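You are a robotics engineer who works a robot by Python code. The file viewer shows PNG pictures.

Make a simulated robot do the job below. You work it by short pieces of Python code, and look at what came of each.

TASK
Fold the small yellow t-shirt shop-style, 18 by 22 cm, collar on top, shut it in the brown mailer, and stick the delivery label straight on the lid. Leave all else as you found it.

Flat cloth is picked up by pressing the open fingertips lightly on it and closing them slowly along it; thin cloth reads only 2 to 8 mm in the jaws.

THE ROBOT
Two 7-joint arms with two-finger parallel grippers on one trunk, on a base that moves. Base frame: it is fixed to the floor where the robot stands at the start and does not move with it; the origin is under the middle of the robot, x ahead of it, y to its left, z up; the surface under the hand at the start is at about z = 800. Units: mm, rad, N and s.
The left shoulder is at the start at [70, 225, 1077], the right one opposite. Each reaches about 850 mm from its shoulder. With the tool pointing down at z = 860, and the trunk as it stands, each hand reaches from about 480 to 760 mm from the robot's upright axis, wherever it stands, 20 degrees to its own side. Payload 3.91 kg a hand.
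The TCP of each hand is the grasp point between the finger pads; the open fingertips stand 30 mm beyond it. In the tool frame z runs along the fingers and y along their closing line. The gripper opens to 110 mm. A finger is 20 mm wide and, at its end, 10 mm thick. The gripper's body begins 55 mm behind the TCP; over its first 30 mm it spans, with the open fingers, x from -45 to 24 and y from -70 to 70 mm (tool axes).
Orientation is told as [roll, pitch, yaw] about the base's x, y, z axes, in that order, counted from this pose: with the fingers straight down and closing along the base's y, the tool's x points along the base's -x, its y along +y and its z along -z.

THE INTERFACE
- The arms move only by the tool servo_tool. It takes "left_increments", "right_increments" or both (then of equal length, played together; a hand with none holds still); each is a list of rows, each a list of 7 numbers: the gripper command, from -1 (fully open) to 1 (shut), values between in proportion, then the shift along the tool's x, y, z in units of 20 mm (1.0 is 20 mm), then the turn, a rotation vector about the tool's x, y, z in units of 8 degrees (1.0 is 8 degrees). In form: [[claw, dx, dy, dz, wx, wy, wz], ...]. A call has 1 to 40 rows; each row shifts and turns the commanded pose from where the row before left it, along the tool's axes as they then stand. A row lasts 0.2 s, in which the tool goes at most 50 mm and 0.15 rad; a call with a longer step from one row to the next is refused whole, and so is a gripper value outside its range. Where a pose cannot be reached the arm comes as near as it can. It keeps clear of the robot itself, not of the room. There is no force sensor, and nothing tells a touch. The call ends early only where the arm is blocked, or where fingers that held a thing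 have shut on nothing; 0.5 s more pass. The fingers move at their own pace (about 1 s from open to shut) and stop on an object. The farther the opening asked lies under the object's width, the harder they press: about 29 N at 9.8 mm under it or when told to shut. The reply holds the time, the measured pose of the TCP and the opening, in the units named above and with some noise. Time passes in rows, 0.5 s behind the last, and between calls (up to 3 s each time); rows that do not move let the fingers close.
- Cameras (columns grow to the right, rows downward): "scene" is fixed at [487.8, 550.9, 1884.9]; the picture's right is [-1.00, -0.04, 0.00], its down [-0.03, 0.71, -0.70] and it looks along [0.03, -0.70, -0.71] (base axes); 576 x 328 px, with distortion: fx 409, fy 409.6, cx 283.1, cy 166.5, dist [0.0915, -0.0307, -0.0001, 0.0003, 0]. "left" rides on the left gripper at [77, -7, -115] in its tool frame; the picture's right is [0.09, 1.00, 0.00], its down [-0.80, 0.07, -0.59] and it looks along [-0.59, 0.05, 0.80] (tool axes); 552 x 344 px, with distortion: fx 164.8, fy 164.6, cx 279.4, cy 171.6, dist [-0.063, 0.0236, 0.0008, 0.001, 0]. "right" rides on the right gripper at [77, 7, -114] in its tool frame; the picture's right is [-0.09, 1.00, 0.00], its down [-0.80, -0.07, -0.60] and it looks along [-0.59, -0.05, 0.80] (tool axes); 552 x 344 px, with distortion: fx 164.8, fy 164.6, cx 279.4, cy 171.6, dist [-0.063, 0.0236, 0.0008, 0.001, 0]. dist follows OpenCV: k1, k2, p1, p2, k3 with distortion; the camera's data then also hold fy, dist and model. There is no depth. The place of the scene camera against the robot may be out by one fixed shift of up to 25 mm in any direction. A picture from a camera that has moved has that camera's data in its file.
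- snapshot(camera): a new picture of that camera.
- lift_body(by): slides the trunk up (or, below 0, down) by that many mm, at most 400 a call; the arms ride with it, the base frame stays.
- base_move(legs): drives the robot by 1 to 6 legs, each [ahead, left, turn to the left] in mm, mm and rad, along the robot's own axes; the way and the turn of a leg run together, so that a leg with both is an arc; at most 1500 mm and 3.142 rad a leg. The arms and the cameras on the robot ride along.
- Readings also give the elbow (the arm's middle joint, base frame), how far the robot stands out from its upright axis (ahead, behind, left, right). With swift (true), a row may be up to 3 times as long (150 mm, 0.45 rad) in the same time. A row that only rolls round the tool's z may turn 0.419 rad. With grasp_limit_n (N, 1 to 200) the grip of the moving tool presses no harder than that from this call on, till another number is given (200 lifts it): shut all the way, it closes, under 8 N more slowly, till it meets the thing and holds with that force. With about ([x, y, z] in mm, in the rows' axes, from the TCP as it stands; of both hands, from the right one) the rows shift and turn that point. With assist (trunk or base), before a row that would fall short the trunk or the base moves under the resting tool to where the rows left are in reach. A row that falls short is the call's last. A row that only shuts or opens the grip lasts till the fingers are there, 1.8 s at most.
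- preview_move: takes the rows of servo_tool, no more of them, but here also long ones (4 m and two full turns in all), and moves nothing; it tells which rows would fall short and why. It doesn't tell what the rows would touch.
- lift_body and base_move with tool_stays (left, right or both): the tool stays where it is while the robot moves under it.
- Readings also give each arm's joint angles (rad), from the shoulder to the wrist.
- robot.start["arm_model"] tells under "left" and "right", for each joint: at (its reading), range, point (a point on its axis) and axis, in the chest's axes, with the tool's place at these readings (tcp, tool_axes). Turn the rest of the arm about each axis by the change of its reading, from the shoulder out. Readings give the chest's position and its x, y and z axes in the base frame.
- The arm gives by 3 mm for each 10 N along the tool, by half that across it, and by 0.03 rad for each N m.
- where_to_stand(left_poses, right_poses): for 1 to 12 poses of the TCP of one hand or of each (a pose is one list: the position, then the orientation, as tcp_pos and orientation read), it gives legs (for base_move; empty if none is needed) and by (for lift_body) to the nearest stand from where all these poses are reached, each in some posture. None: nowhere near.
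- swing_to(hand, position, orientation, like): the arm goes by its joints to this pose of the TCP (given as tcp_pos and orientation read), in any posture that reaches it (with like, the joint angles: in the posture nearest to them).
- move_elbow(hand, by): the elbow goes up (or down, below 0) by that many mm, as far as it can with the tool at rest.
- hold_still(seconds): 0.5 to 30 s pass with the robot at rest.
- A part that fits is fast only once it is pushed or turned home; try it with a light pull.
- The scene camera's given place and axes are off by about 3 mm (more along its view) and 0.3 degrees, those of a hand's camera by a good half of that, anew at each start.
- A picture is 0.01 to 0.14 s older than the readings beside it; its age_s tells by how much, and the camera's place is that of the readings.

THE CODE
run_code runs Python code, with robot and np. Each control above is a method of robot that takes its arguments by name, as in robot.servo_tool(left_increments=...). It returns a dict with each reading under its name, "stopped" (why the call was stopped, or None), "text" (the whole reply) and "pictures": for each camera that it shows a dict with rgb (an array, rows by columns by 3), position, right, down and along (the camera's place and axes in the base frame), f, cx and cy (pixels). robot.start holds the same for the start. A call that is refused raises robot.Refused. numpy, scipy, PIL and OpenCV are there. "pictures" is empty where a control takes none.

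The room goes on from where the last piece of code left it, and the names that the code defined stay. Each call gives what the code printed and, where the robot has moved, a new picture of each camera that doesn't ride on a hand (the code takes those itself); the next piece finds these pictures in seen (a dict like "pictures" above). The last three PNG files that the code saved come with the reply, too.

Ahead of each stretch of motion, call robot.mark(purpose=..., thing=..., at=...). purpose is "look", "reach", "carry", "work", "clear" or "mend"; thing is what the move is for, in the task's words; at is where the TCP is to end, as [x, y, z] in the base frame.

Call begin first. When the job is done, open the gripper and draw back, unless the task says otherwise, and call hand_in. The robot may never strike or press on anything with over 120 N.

Request:
begin()

```text
The code runs in /workdir/runs/start0.
t: 0.0
left_tcp_pos: [373.5, -41.7, 1061.3]
left_orientation: [0.002, 0.0, -0.002]
left_finger_gap: 109.8
left_joint angles: [2.833, 0.049, -2.133, 1.789, -0.716, 1.122, -2.824]
left_elbow: [172.0, 223.0, 1360.0]
right_tcp_pos: [368.5, -492.2, 1040.8]
right_orientation: [0.0, 0.0, -0.002]
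right_finger_gap: 109.8
right_joint angles: [0.079, 2.454, -0.15, 1.735, -1.347, 0.857, 1.731]
right_elbow: [72.0, -418.0, 1307.0]
trunk travel left (down, up): [-572.0, 368.0]
robot x, y, heading: [1.2, -0.3, -0.001]
stands out: [420.0, 260.0, 290.0, 560.0]
chest position: [3.0, -2.2, 1076.4]
chest axes: [[1.0, 0.0, -0.0028], [0.0, 1.0, 0.002], [0.0028, -0.002, 1.0]]
at 0 s; pictures: scene
```

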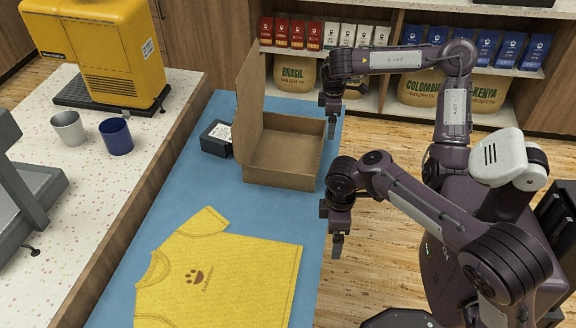

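```python
import cv2, json
from PIL import Image
print(robot.start.keys())
print(robot.start['arm_model'])
print(robot.start['text'])
P={}
for c in ['scene','left','right']:
    r=robot.snapshot(camera=c)
    p=r['pictures'][c]; P[c]=p
    print({k:v for k,v in p.items() if k!='rgb'})
    Image.fromarray(p['rgb']).resize((p['rgb'].shape[1]*3,p['rgb'].shape[0]*3),Image.LANCZOS).save(c+'.png')
```

```text
dict_keys(['stopped', 'text', 't', 'left_tcp_pos', 'left_orientation', 'left_finger_gap', 'left_joint angles', 'left_elbow', 'right_tcp_pos', 'right_orientation', 'right_finger_gap', 'right_joint angles', 'right_elbow', 'trunk travel left (down, up)', 'robot x, y, heading', 'stands out', 'chest position', 'chest axes', 'pictures', 'arm_model'])
{'left': {'at': [2.83249, 0.04835, -2.13244, 1.78809, -0.71489, 1.12294, -2.82429], 'range': [[-1.15192, 2.96706], [-0.40143, 2.56563], [-2.56563, 2.56563], [0.03491, 2.51327], [-1.46608, 1.46608], [-2.00713, 2.00713], [-3.00197, 3.00197]], 'point': [[67.0, 157.2, 0.1], [67.0, 227.2, -0.1], [94.1, 231.7, 85.6], [167.8, 225.3, 283.2], [302.2, -15.8, 209.4], [366.6, -37.0, 177.3], [366.9, -37.1, 122.3]], 'axis': [[0.0, -1.0, 0.002], [-0.9534, 0.0006, 0.3016], [-0.3012, -0.0502, -0.9522], [0.7992, 0.5315, -0.2808], [-0.4063, 0.1333, -0.904], [0.313, 0.9497, -0.0007], [-0.0054, 0.0025, 1.0]], 'slides': [False, False, False, False, False, False, False], 'tcp': [367.6, -37.5, -12.7], 'tool_axes': [[-1.0, 0.001, -0.0054], [0.0011, 1.0, -0.0025], [0.0054, -0.0025, -1.0]]}, 'right': {'at': [0.07906, 2.45323, -0.14992, 1.73451, -1.34739, 0.85626, 1.73172], 'range': [[-1.15192, 2.96706], [-0.40143, 2.56563], [-2.56563, 2.56563], [0.03491, 2.51327], [-1.46608, 1.46608], [-2.00713, 2.00713], [-3.00197, 3.00197]], 'point': [[67.0, -152.8, 0.7],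 [67.0, -222.8, 0.8], [61.4, -279.9, 70.2], [68.0, -415.3, 231.8], [352.2, -431.1, 207.4], [361.5, -487.3, 158.5], [361.9, -487.5, 103.5]], 'axis': [[0.0, -1.0, 0.002], [-0.9967, -0.0002, -0.0817], [-0.0631, -0.6337, 0.771], [0.0975, 0.7649, 0.6367], [0.0996, -0.6441, 0.7585], [0.9872, 0.1593, 0.0056], [0.0062, -0.0038, -1.0]], 'slides': [False, False, False, False, False, False, False], 'tcp': [362.7, -488.0, -31.5], 'tool_axes': [[-1.0, 0.001, -0.0062], [0.001, 1.0, -0.0038], [0.0062, -0.0038, -1.0]]}}
t: 0.0
left_tcp_pos: [373.5, -41.7, 1061.3]
left_orientation: [0.002, 0.0, -0.002]
left_finger_gap: 109.8
left_joint angles: [2.833, 0.049, -2.133, 1.789, -0.716, 1.122, -2.824]
left_elbow: [172.0, 223.0, 1360.0]
right_tcp_pos: [368.5, -492.2, 1040.8]
right_orientation: [0.0, 0.0, -0.002]
right_finger_gap: 109.8
right_joint angles: [0.079, 2.454, -0.15, 1.735, -1.347, 0.857, 1.731]
right_elbow: [72.0, -418.0, 1307.0]
trunk travel left (down, up): [-572.0, 368.0]
robot x, y, heading: [1.2, -0.3, -0.001]
stands out: [420.0, 260.0, 290.0, 560.0]
chest position: [3.0, -2.2, 1076.4]
chest axes: [[1.0, 0.0, -0.0028], [0.0, 1.0, 0.002], [0.0028, -0.002, 1.0]]
{'position': array([ 487.8,  550.9, 1884.9]), 'right': array([-0.999 , -0.0446,  0.    ]), 'down': array([-0.0319,  0.7142, -0.6992]), 'along': array([ 0.0312, -0.6985, -0.7149]), 'f': 409.0, 'cx': 283.1, 'cy': 166.5, 'fy': 409.6, 'dist': array([ 0.0915, -0.0307, -0.0001,  0.0003,  0.    ]), 'model': 'radial', 'age_s': 0.05}
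{'position': array([ 296.2,  -48.6, 1176.7]), 'right': array([-0.0866,  0.9962,  0.0017]), 'down': array([0.8009, 0.0687, 0.5948]), 'along': array([ 0.5925,  0.0529, -0.8039]), 'f': 164.8, 'cx': 279.4, 'cy': 171.6, 'fy': 164.6, 'dist': array([-0.063 ,  0.0236,  0.0008,  0.001 ,  0.    ]), 'model': 'radial', 'age_s': 0.024}
{'position': array([ 290.4, -485.7, 1155. ]), 'right': array([8.93e-02, 9.96e-01, 7.00e-04]), 'down': array([ 0.8002, -0.0722,  0.5954]), 'along': array([ 0.593 , -0.0526, -0.8035]), 'f': 164.8, 'cx': 279.4, 'cy': 171.6, 'fy': 164.6, 'dist': array([-0.063 ,  0.0236,  0.0008,  0.001 ,  0.    ]), 'model': 'radial', 'age_s': 0.054}
at 0 s; pictures: scene.png, left.png, right.png
```

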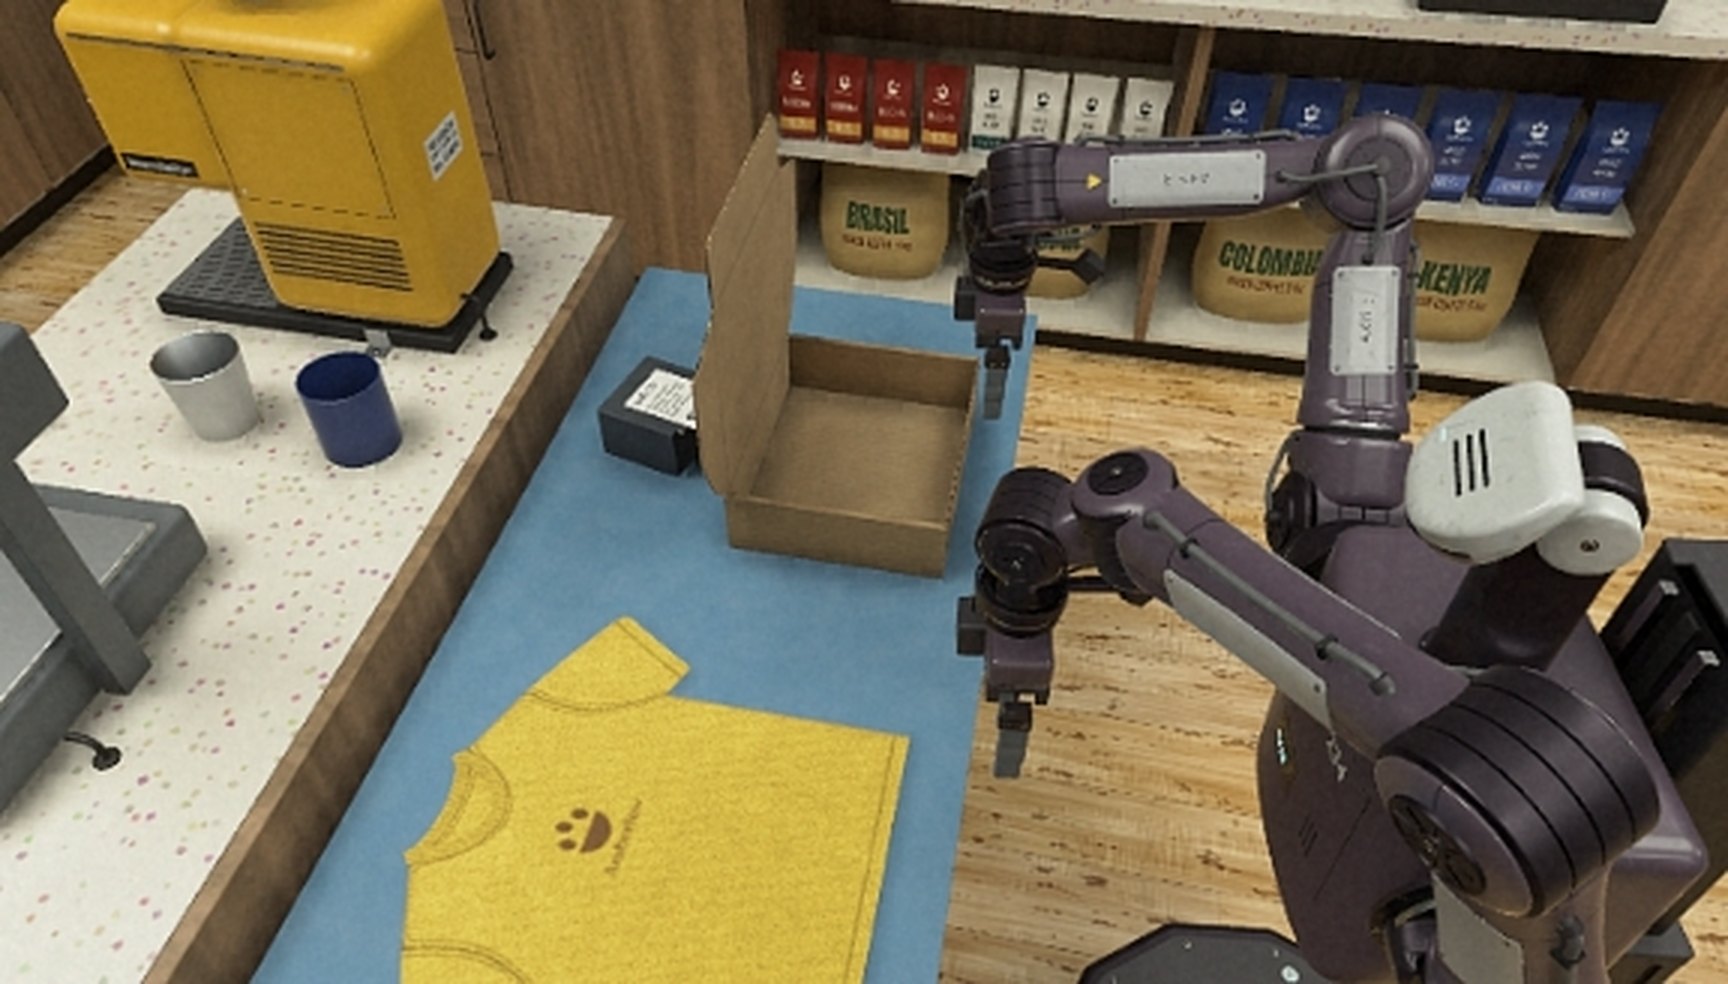

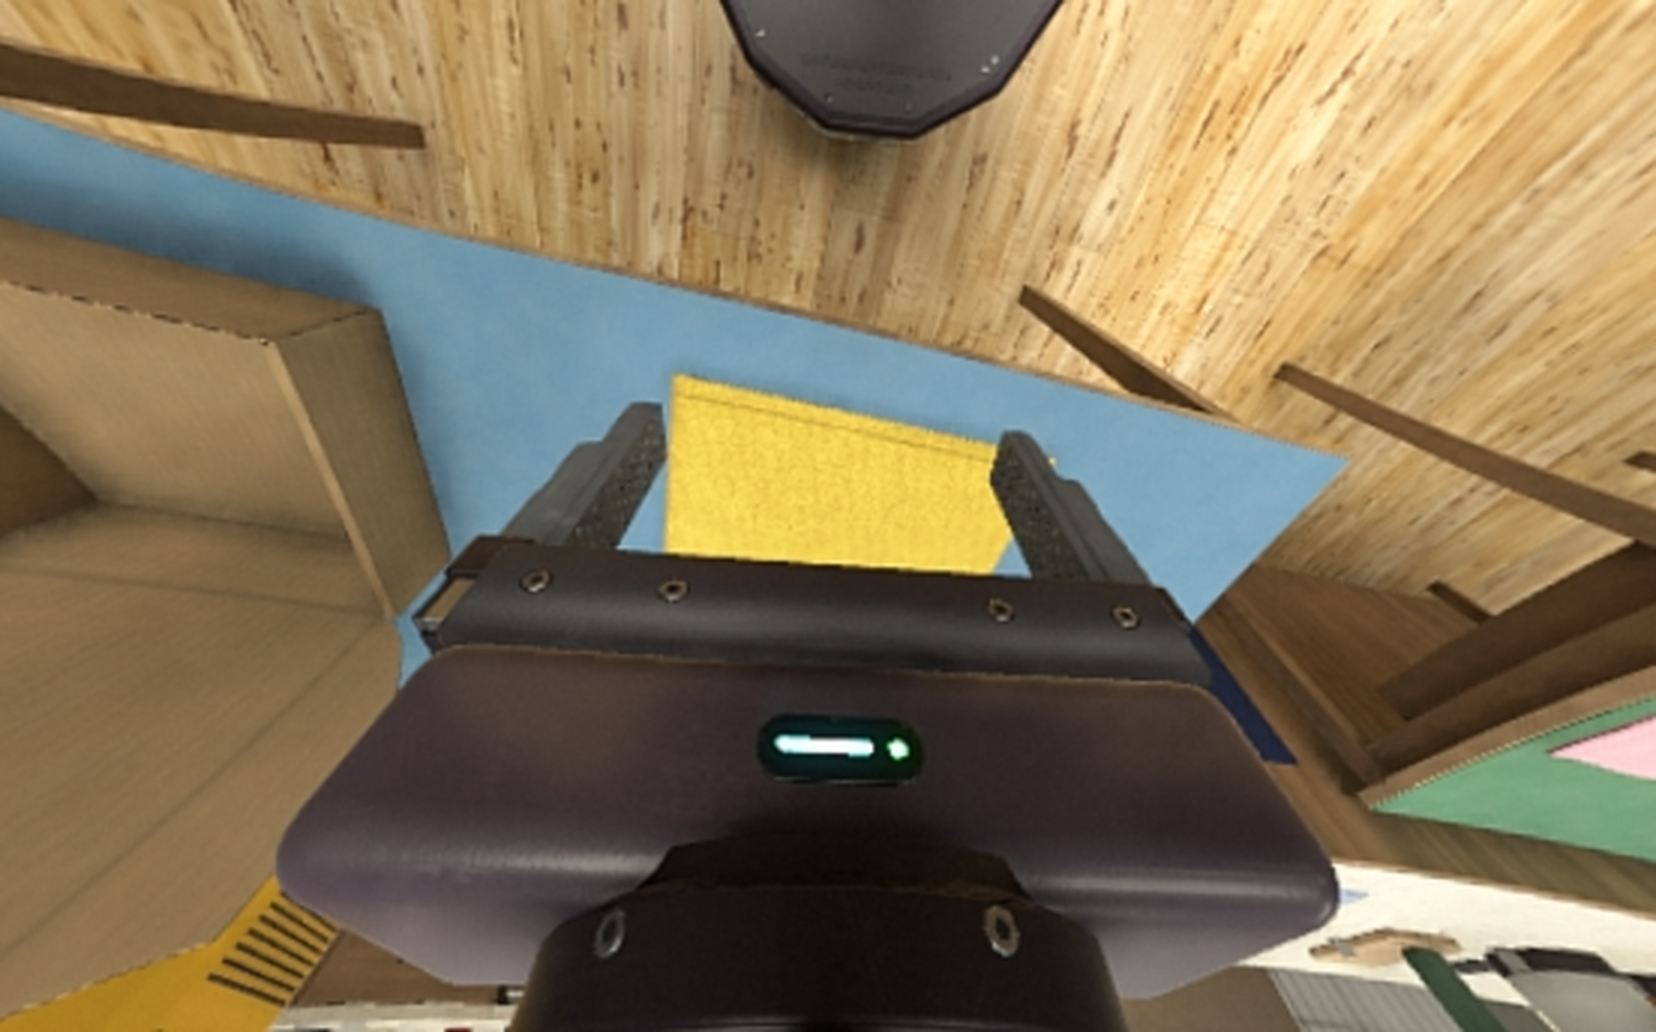

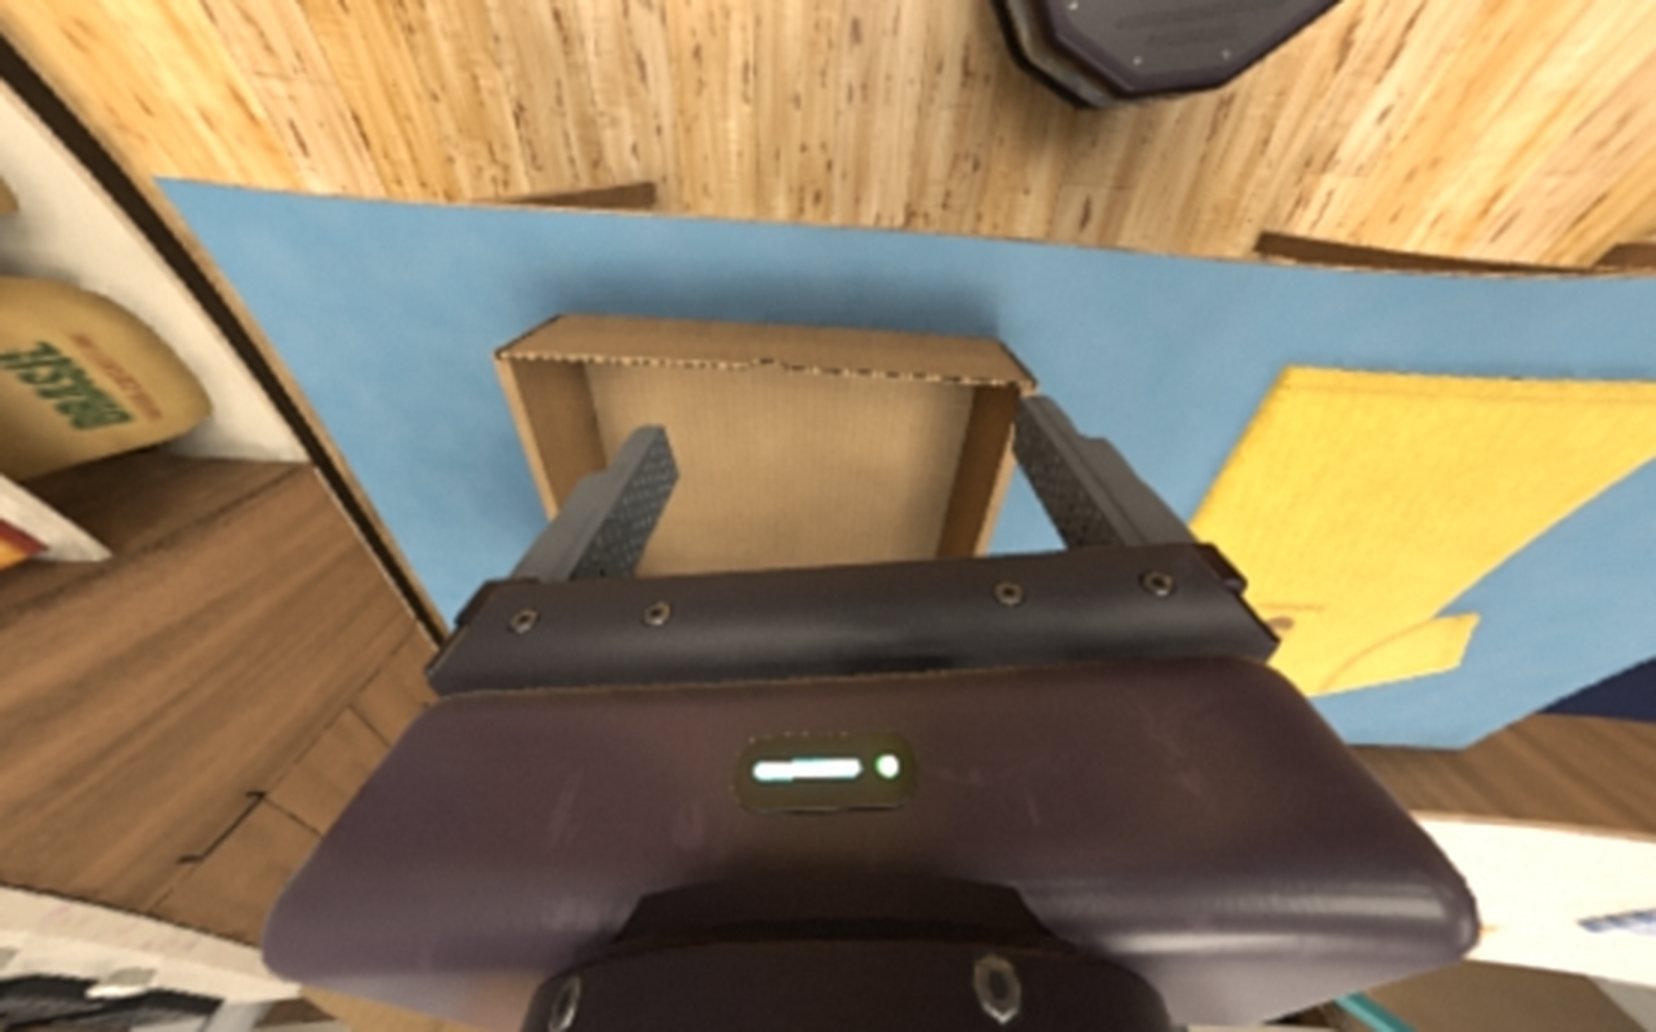

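```python
from scipy.spatial.transform import Rotation as Rot
def camK(p): return np.array([[p['f'],0,p['cx']],[0,p.get('fy',p['f']),p['cy']],[0,0,1.]])
def camR(p):
    M=np.array([p['right'],p['down'],p['along']],float)
    U,S,Vt=np.linalg.svd(M); return U@Vt
def proj(p,X):
    X=np.atleast_2d(np.array(X,float))
    c=(X-p['position'])@camR(p).T
    x=c[:,0]/c[:,2]; y=c[:,1]/c[:,2]
    k1,k2,p1,p2,k3=p['dist']; r2=x*x+y*y
    f=1+k1*r2+k2*r2*r2+k3*r2**3
    xd=x*f+2*p1*x*y+p2*(r2+2*x*x); yd=y*f+p1*(r2+2*y*y)+2*p2*x*y
    uv=np.stack([p['f']*xd+p['cx'],p.get('fy',p['f'])*yd+p['cy']],1)
    uv[c[:,2]<=1]=-1e4
    return uv
def ray(p,u,v):
    n=cv2.undistortPointsIter(np.array([[[u,v]]],float),camK(p),np.array(p['dist'],float),None,None,(cv2.TERM_CRITERIA_COUNT|cv2.TERM_CRITERIA_EPS,100,1e-9))[0,0]
    d=camR(p).T@np.array([n[0],n[1],1.]); return d/np.linalg.norm(d)
def onz(p,u,v,z):
    d=ray(p,u,v); o=np.array(p['position'],float); return o+d*(z-o[2])/d[2]
def tri(obs):
    A=np.zeros((3,3));b=np.zeros(3)
    for p,u,v in obs:
        d=ray(p,u,v);M=np.eye(3)-np.outer(d,d);A+=M;b+=M@np.array(p['position'])
    X=np.linalg.solve(A,b)
    return X,[np.round(proj(p,X)[0]-[u,v],1) for p,u,v in obs]
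def top(p,z,x0,x1,y0,y1,s=2,grid=50,name=None):
    # up = +x, left = +y
    xs=np.arange(x1,x0,-1/s); ys=np.arange(y1,y0,-1/s)
    Y,X=np.meshgrid(ys,xs)
    uv=proj(p,np.stack([X.ravel(),Y.ravel(),np.full(X.size,z)],1)).reshape(X.shape+(2,)).astype(np.float32)
    im=cv2.remap(np.ascontiguousarray(p['rgb']),uv[...,0],uv[...,1],cv2.INTER_CUBIC)
    if grid:
        ov=im.copy()
        for x in np.arange(np.ceil(x0/grid)*grid,x1,grid):
            r=int((x1-x)*s); cv2.line(ov,(0,r),(im.shape[1],r),(255,255,255),1)
        for y in np.arange(np.ceil(y0/grid)*grid,y1,grid):
            c=int((y1-y)*s); cv2.line(ov,(c,0),(c,im.shape[0]),(255,255,255),1)
        im=cv2.addWeighted(ov,.3,im,.7,0)
        for x in np.arange(np.ceil(x0/grid)*grid,x1,grid):
            cv2.putText(im,str(int(x)),(2,int((x1-x)*s)-2),0,.45,(255,0,0),1)
        for y in np.arange(np.ceil(y0/grid)*grid,y1,grid):
            cv2.putText(im,str(int(y)),(int((y1-y)*s)+2,12),0,.45,(255,0,0),1)
    if name: Image.fromarray(im).save(name)
    return im
def crop(p,u0,v0,u1,v1,s,name,pts=None):
    im=cv2.resize(np.ascontiguousarray(p['rgb'][v0:v1,u0:u1]),None,fx=s,fy=s,interpolation=cv2.INTER_CUBIC)
    st=10 if (u1-u0)<200 else 20
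    for u in range(-(-u0//st)*st,u1,st):
        c=int((u-u0+.5)*s); cv2.line(im,(c,0),(c,6),(255,0,0),1); cv2.putText(im,str(u),(c-10,18),0,.35,(255,0,0),1)
    for v in range(-(-v0//st)*st,v1,st):
        c=int((v-v0+.5)*s); cv2.line(im,(0,c),(6,c),(255,0,0),1); cv2.putText(im,str(v),(8,c+4),0,.35,(255,0,0),1)
    if pts is not None:
        for u,v in proj(p,pts): cv2.circle(im,(int((u-u0+.5)*s),int((v-v0+.5)*s)),3,(255,0,255),1)
    Image.fromarray(im).save(name)
def avg(c,n=6):
    ps=[robot.snapshot(camera=c)['pictures'][c] for i in range(n)]
    p=dict(ps[0]); p['rgb']=np.mean([q['rgb'] for q in ps],0).round().astype(np.uint8)
    for k in ['position','right','down','along']: p[k]=np.mean([q[k] for q in ps],0)
    return p
S0=avg('scene');L0=avg('left');R0=avg('right')
top(S0,800,330,1000,-1000,300,1.3,name='a.png')
crop(S0,120,190,320,328,7,'b.png')
crop(S0,185,30,345,200,7,'c.png')
```

```text
at 0 s; pictures: a.png, b.png, c.png
```

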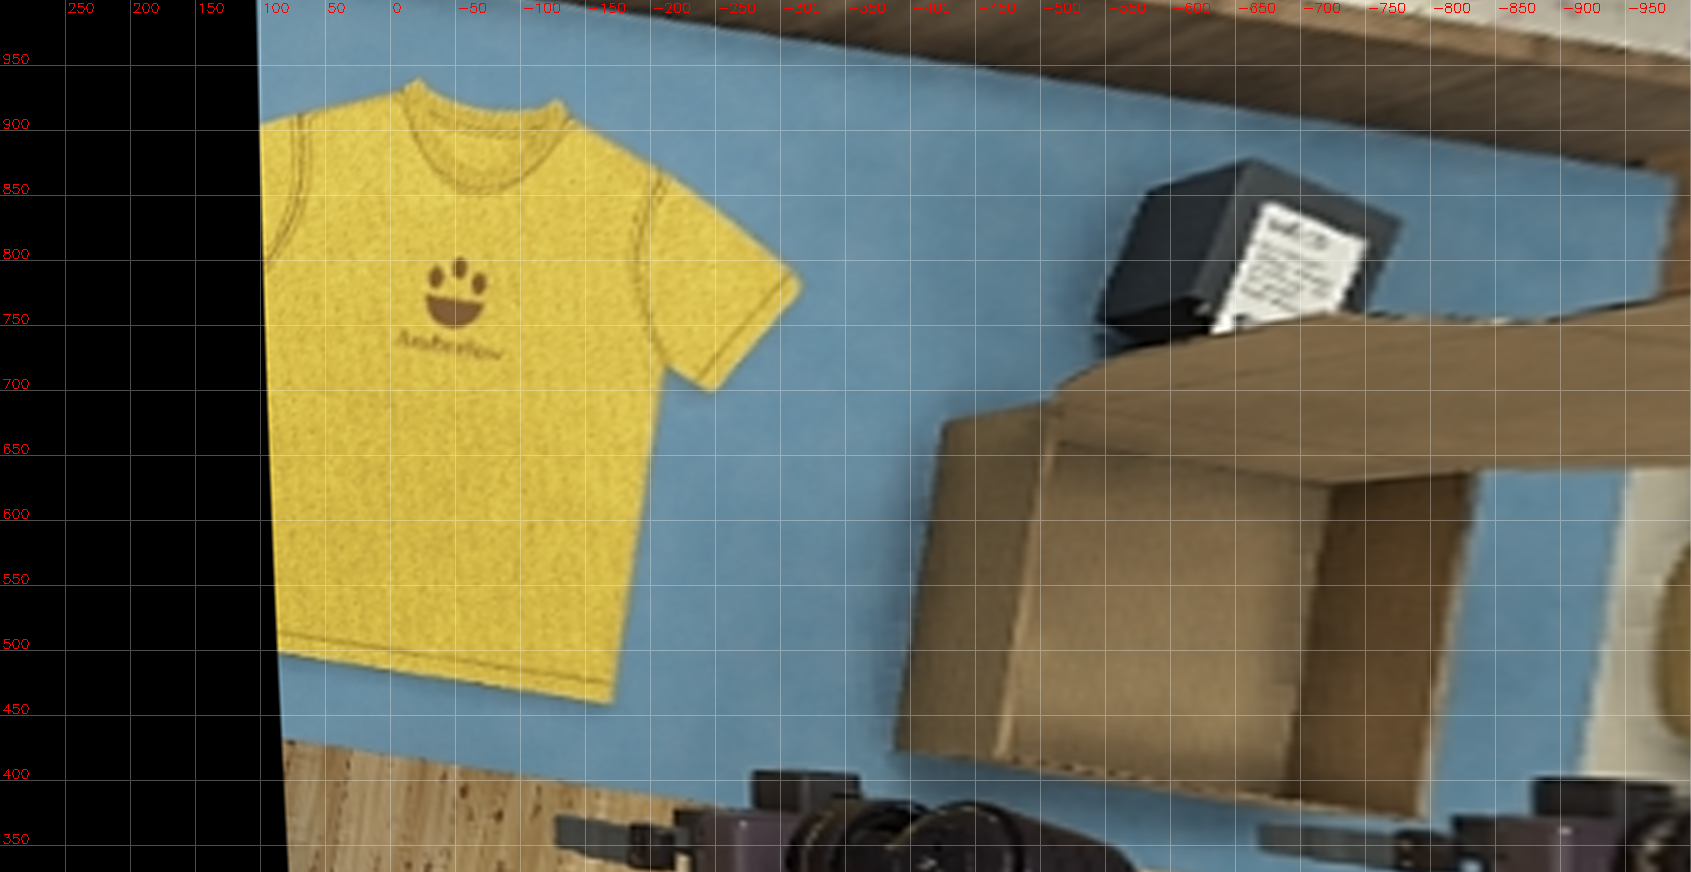

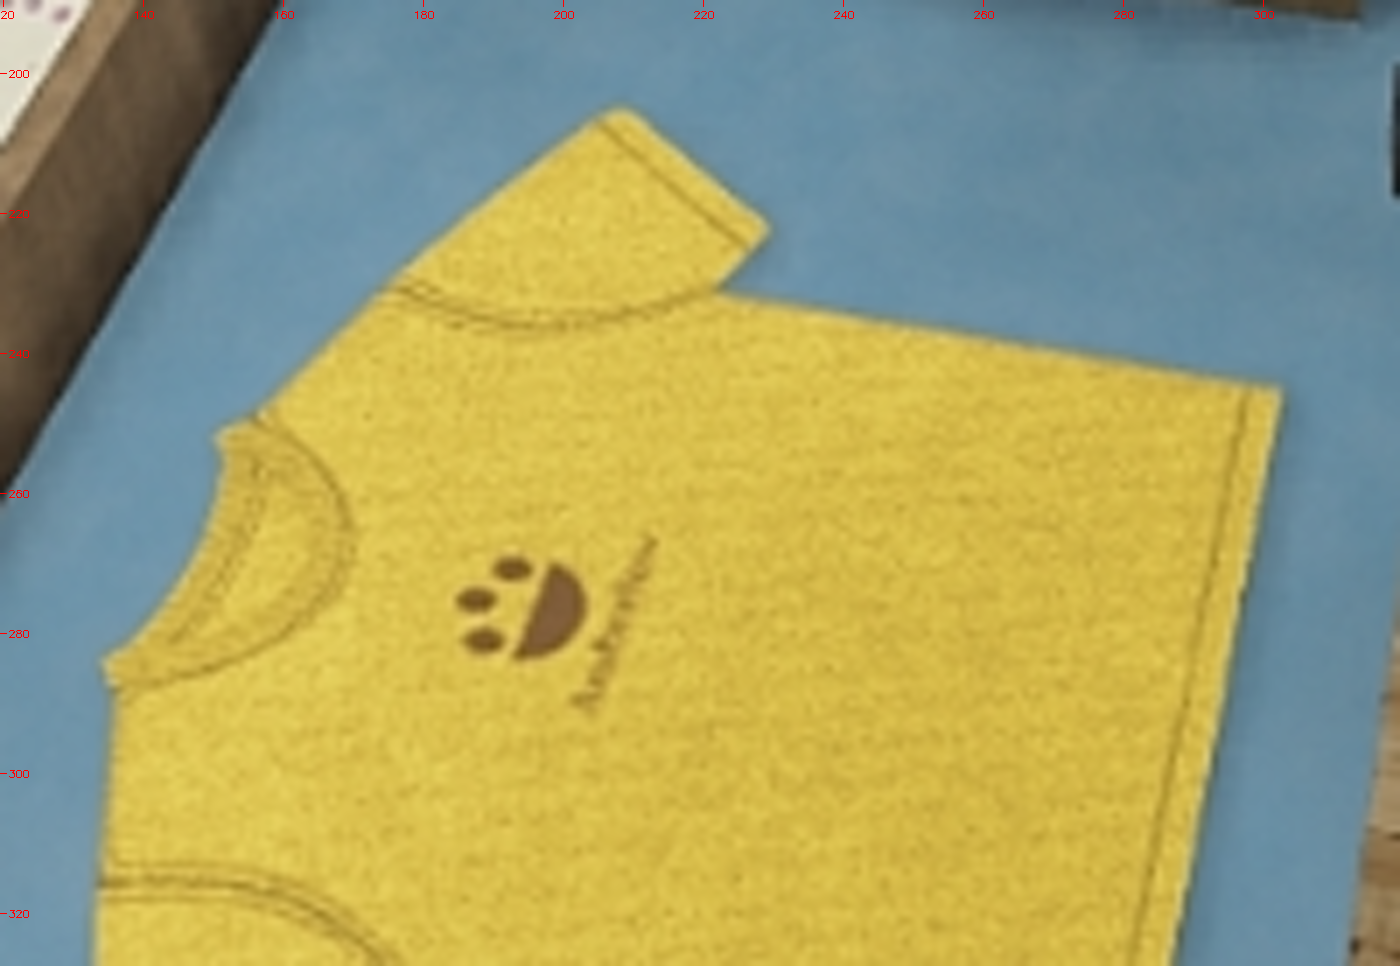

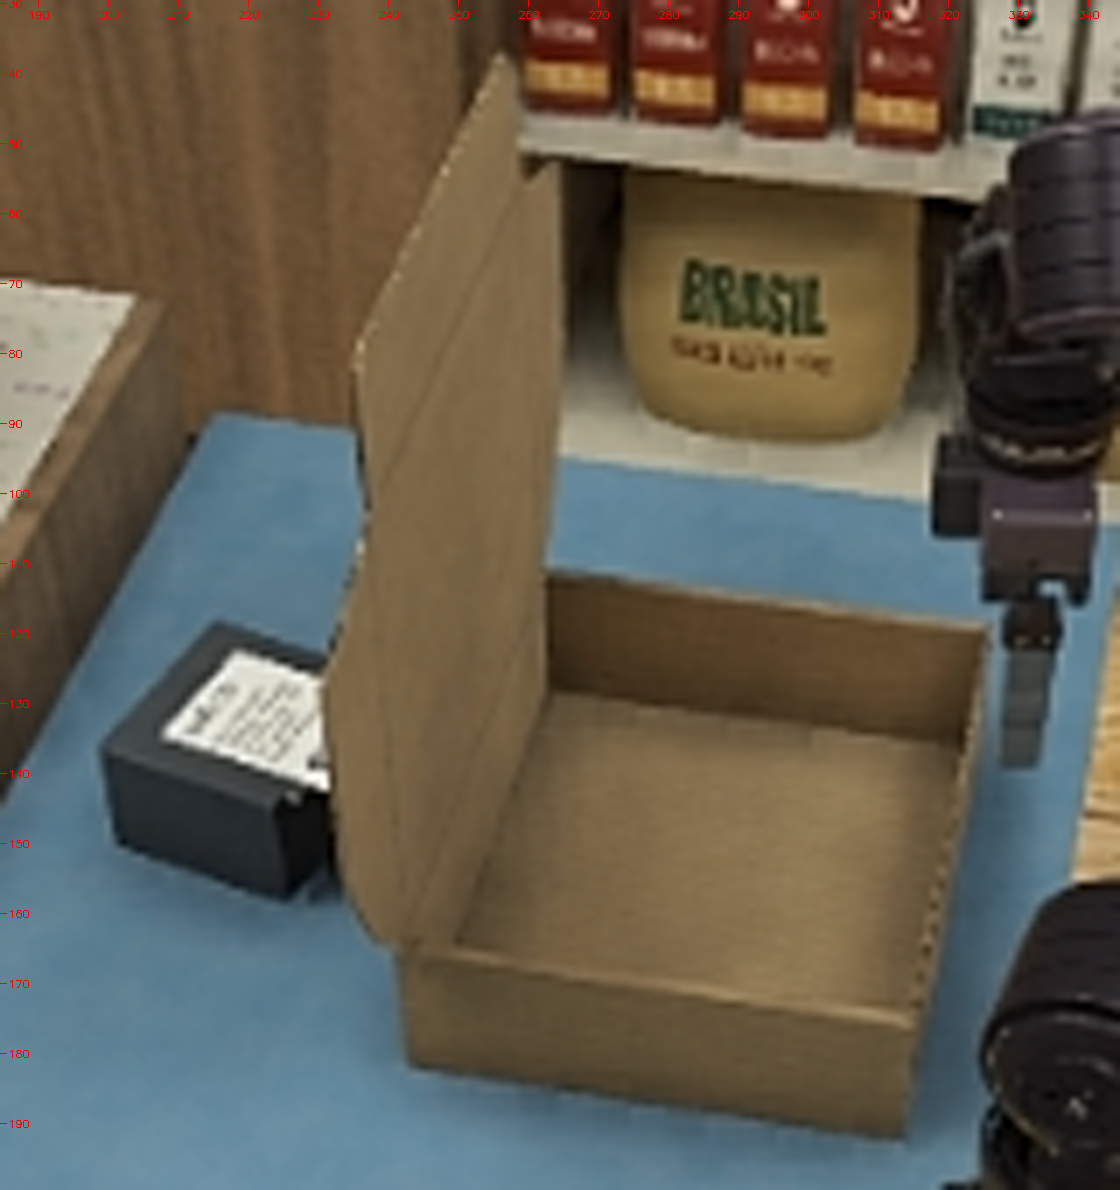

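```python
crop(L0,0,20,200,344,5,'a.png')
crop(R0,140,80,460,220,5,'b.png')
crop(L0,200,80,470,220,6,'c.png')
```

```text
at 0 s; pictures: a.png, b.png, c.png
```

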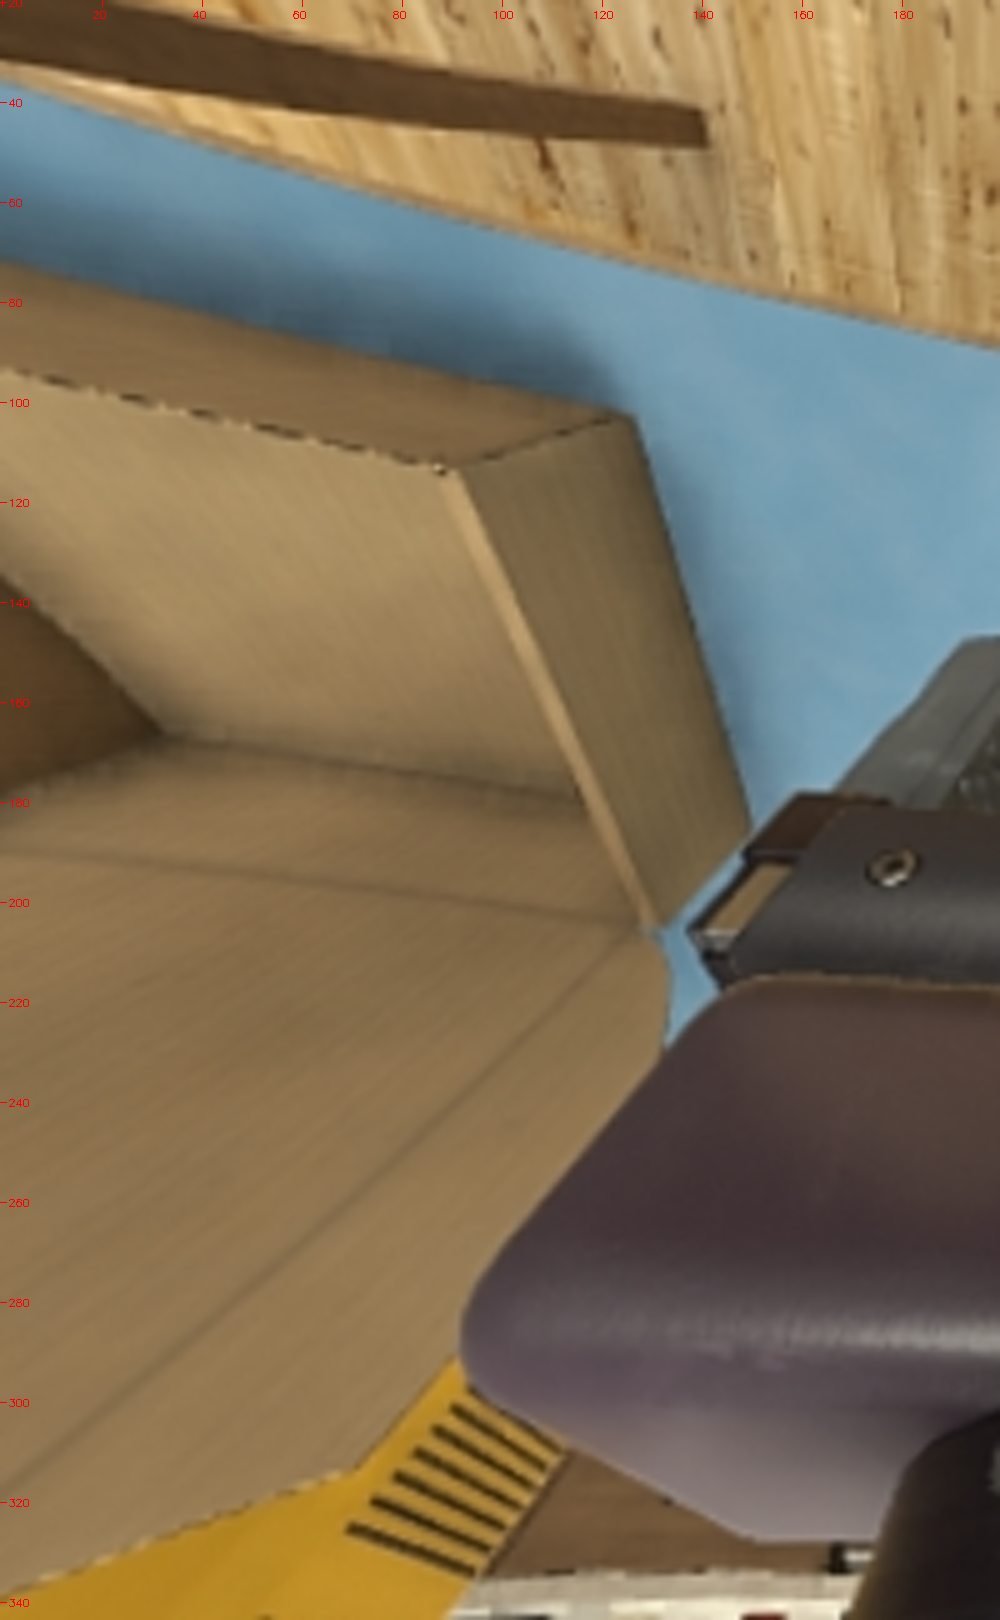

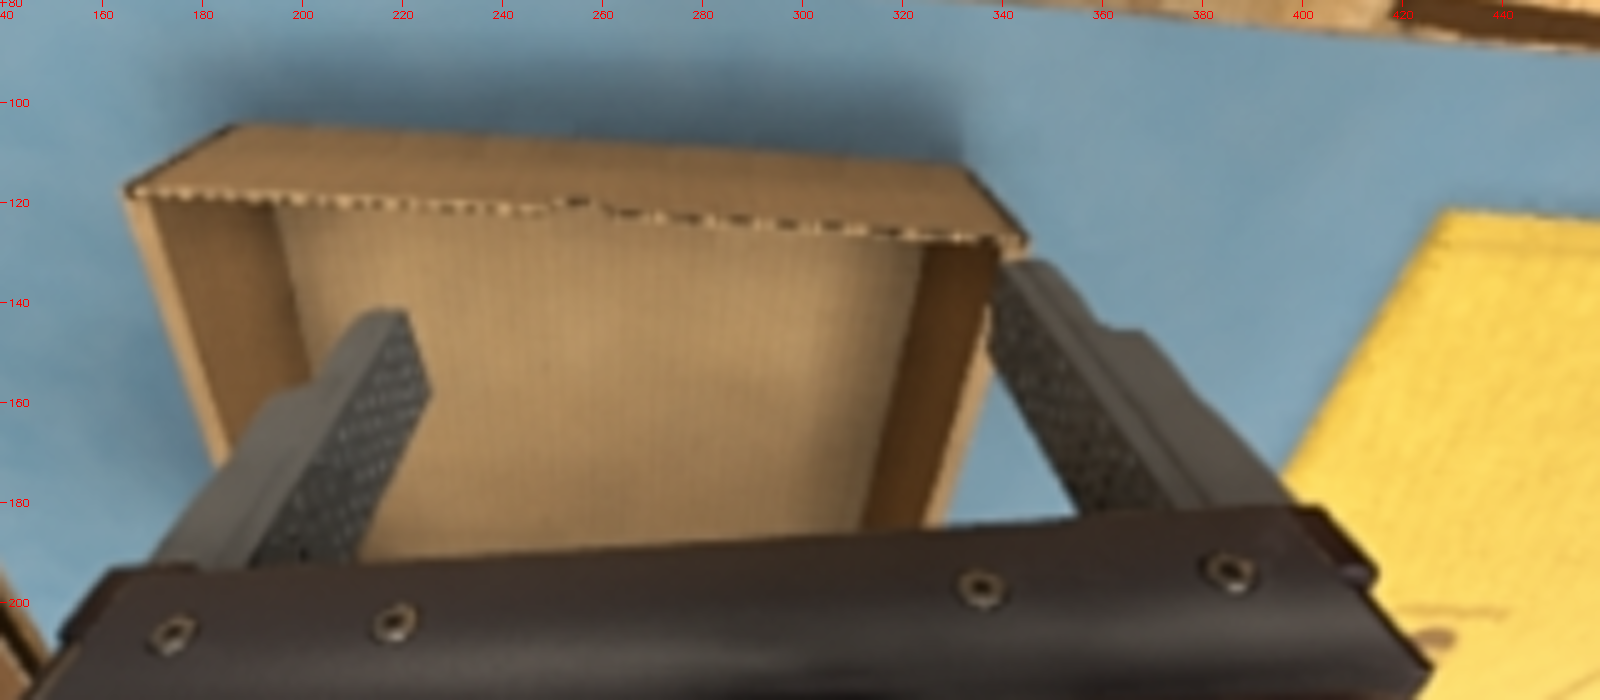

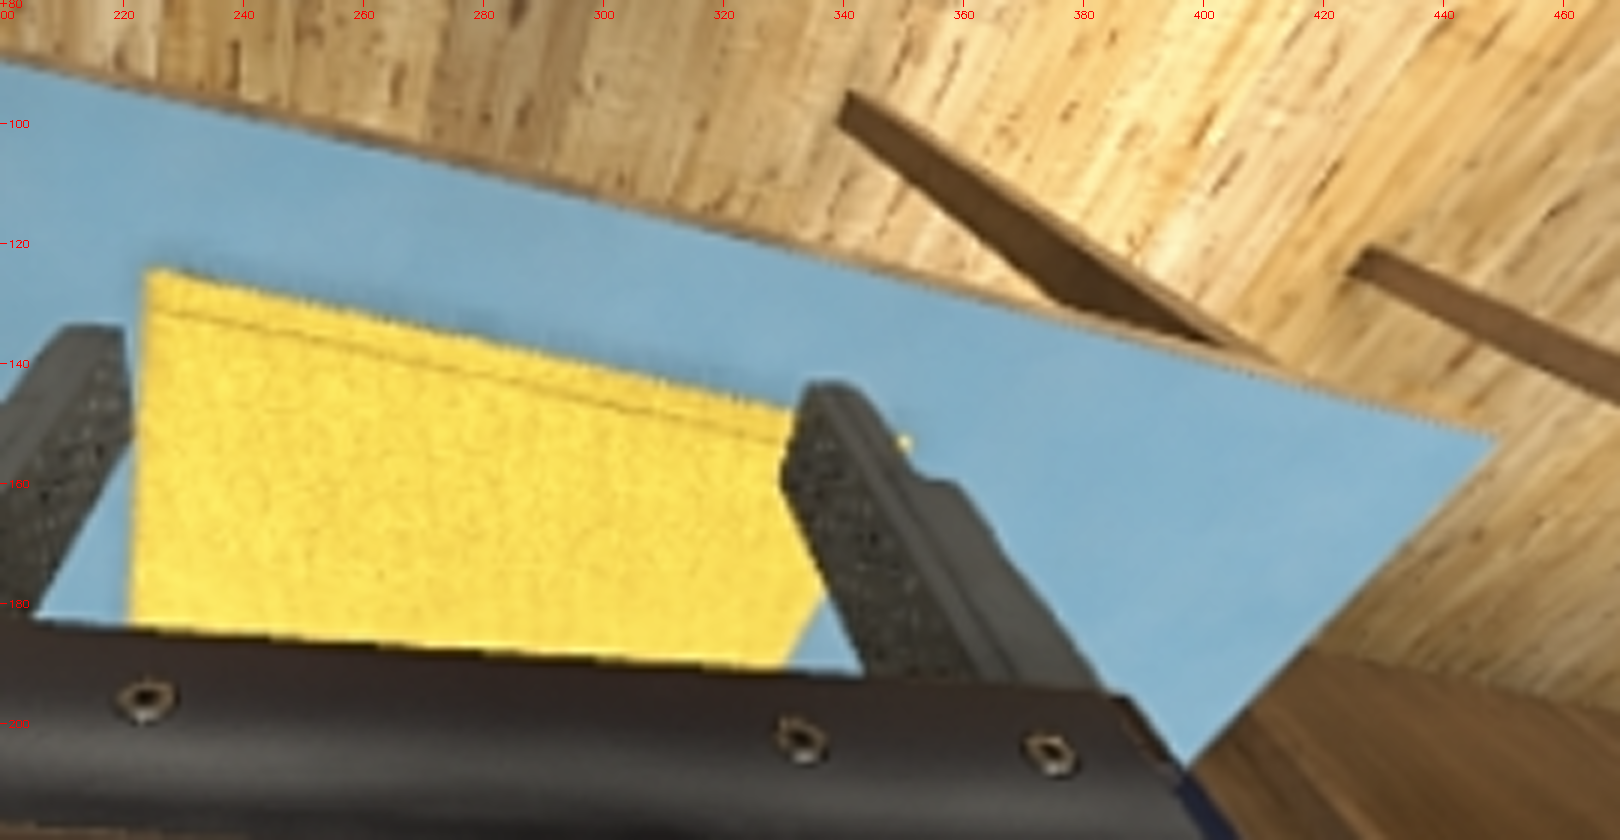

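```python
F={'hemR':[(L0,223.3,123.8),(R0,428.3,121.3),(S0,302.7,244.7)],
 'boxFLb':[(L0,126.5,102.5),(R0,332.5,113),(S0,313.7,192)],
 'boxFLt':[(L0,91.5,113.5),(R0,345.5,127.5),(S0,315.7,175.7)]}
for k,o in F.items():
    X,e=tri(o[:2]); print(k,X.round(1),e, onz(S0,o[2][1],o[2][2],X[2]).round(1))
for k,o in {'boxFRt':[(R0,164,117),(S0,325.5,118.7)],'boxBLt':[(L0,131.5,206),(S0,241.3,165.5)],'boxBRinb':[(L0,33,166.5),(S0,263,128.5)],'tableFR':[(R0,51,59),(S0,345.5,104.7)],'slvLtop':[(R0,487,221),(S0,208,204.5)]}.items():
    print(k,*tri(o))
top(L0,800,330,1000,-700,600,1.2,name='a.png')
top(R0,800,330,1000,-1000,400,1.2,name='b.png')
crop(S0,300,90,370,280,6,'c.png',pts=[[373.5,-41.7+55,1031.3],[373.5,-41.7-55,1031.3],[368.5,-492.2+55,1010.8],[368.5,-492.2-55,1010.8]])
```

```text
hemR [ 441.  -166.4  805.3] [array([ 0. , -0.7]), array([-0.1,  0.8])] [ 459.1 -168.2  805.3]
boxFLb [ 408.6 -381.5  800.1] [array([-0.2, -0.9]), array([-0. ,  0.9])] [ 422.8 -389.4  800.1]
boxFLt [ 408.6 -380.6  882.8] [array([-0.2, -1.1]), array([-0. ,  1.1])] [ 420.5 -390.1  882.8]
boxFRt [ 371.75103975 -713.60757339  858.32602373] [array([-1.9,  4. ]), array([1.4, 1.6])]
boxBLt [ 676.96362047 -436.79822902  872.5792689 ] [array([ 0.1, -0. ]), array([ 0., -0.])]
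boxBRinb [ 627.48435876 -743.3885341   784.4661799 ] [array([2. , 0.1]), array([ 0.3, -0.6])]
tableFR [ 262.47993583 -994.98068042  719.30356888] [array([-0.8,  2.8]), array([1., 1.])]
slvLtop [ 662.59325627 -110.69905487  988.71129038] [array([-14. ,  32.4]), array([21.4, 17.1])]
at 0 s; pictures: a.png, b.png, c.png
```

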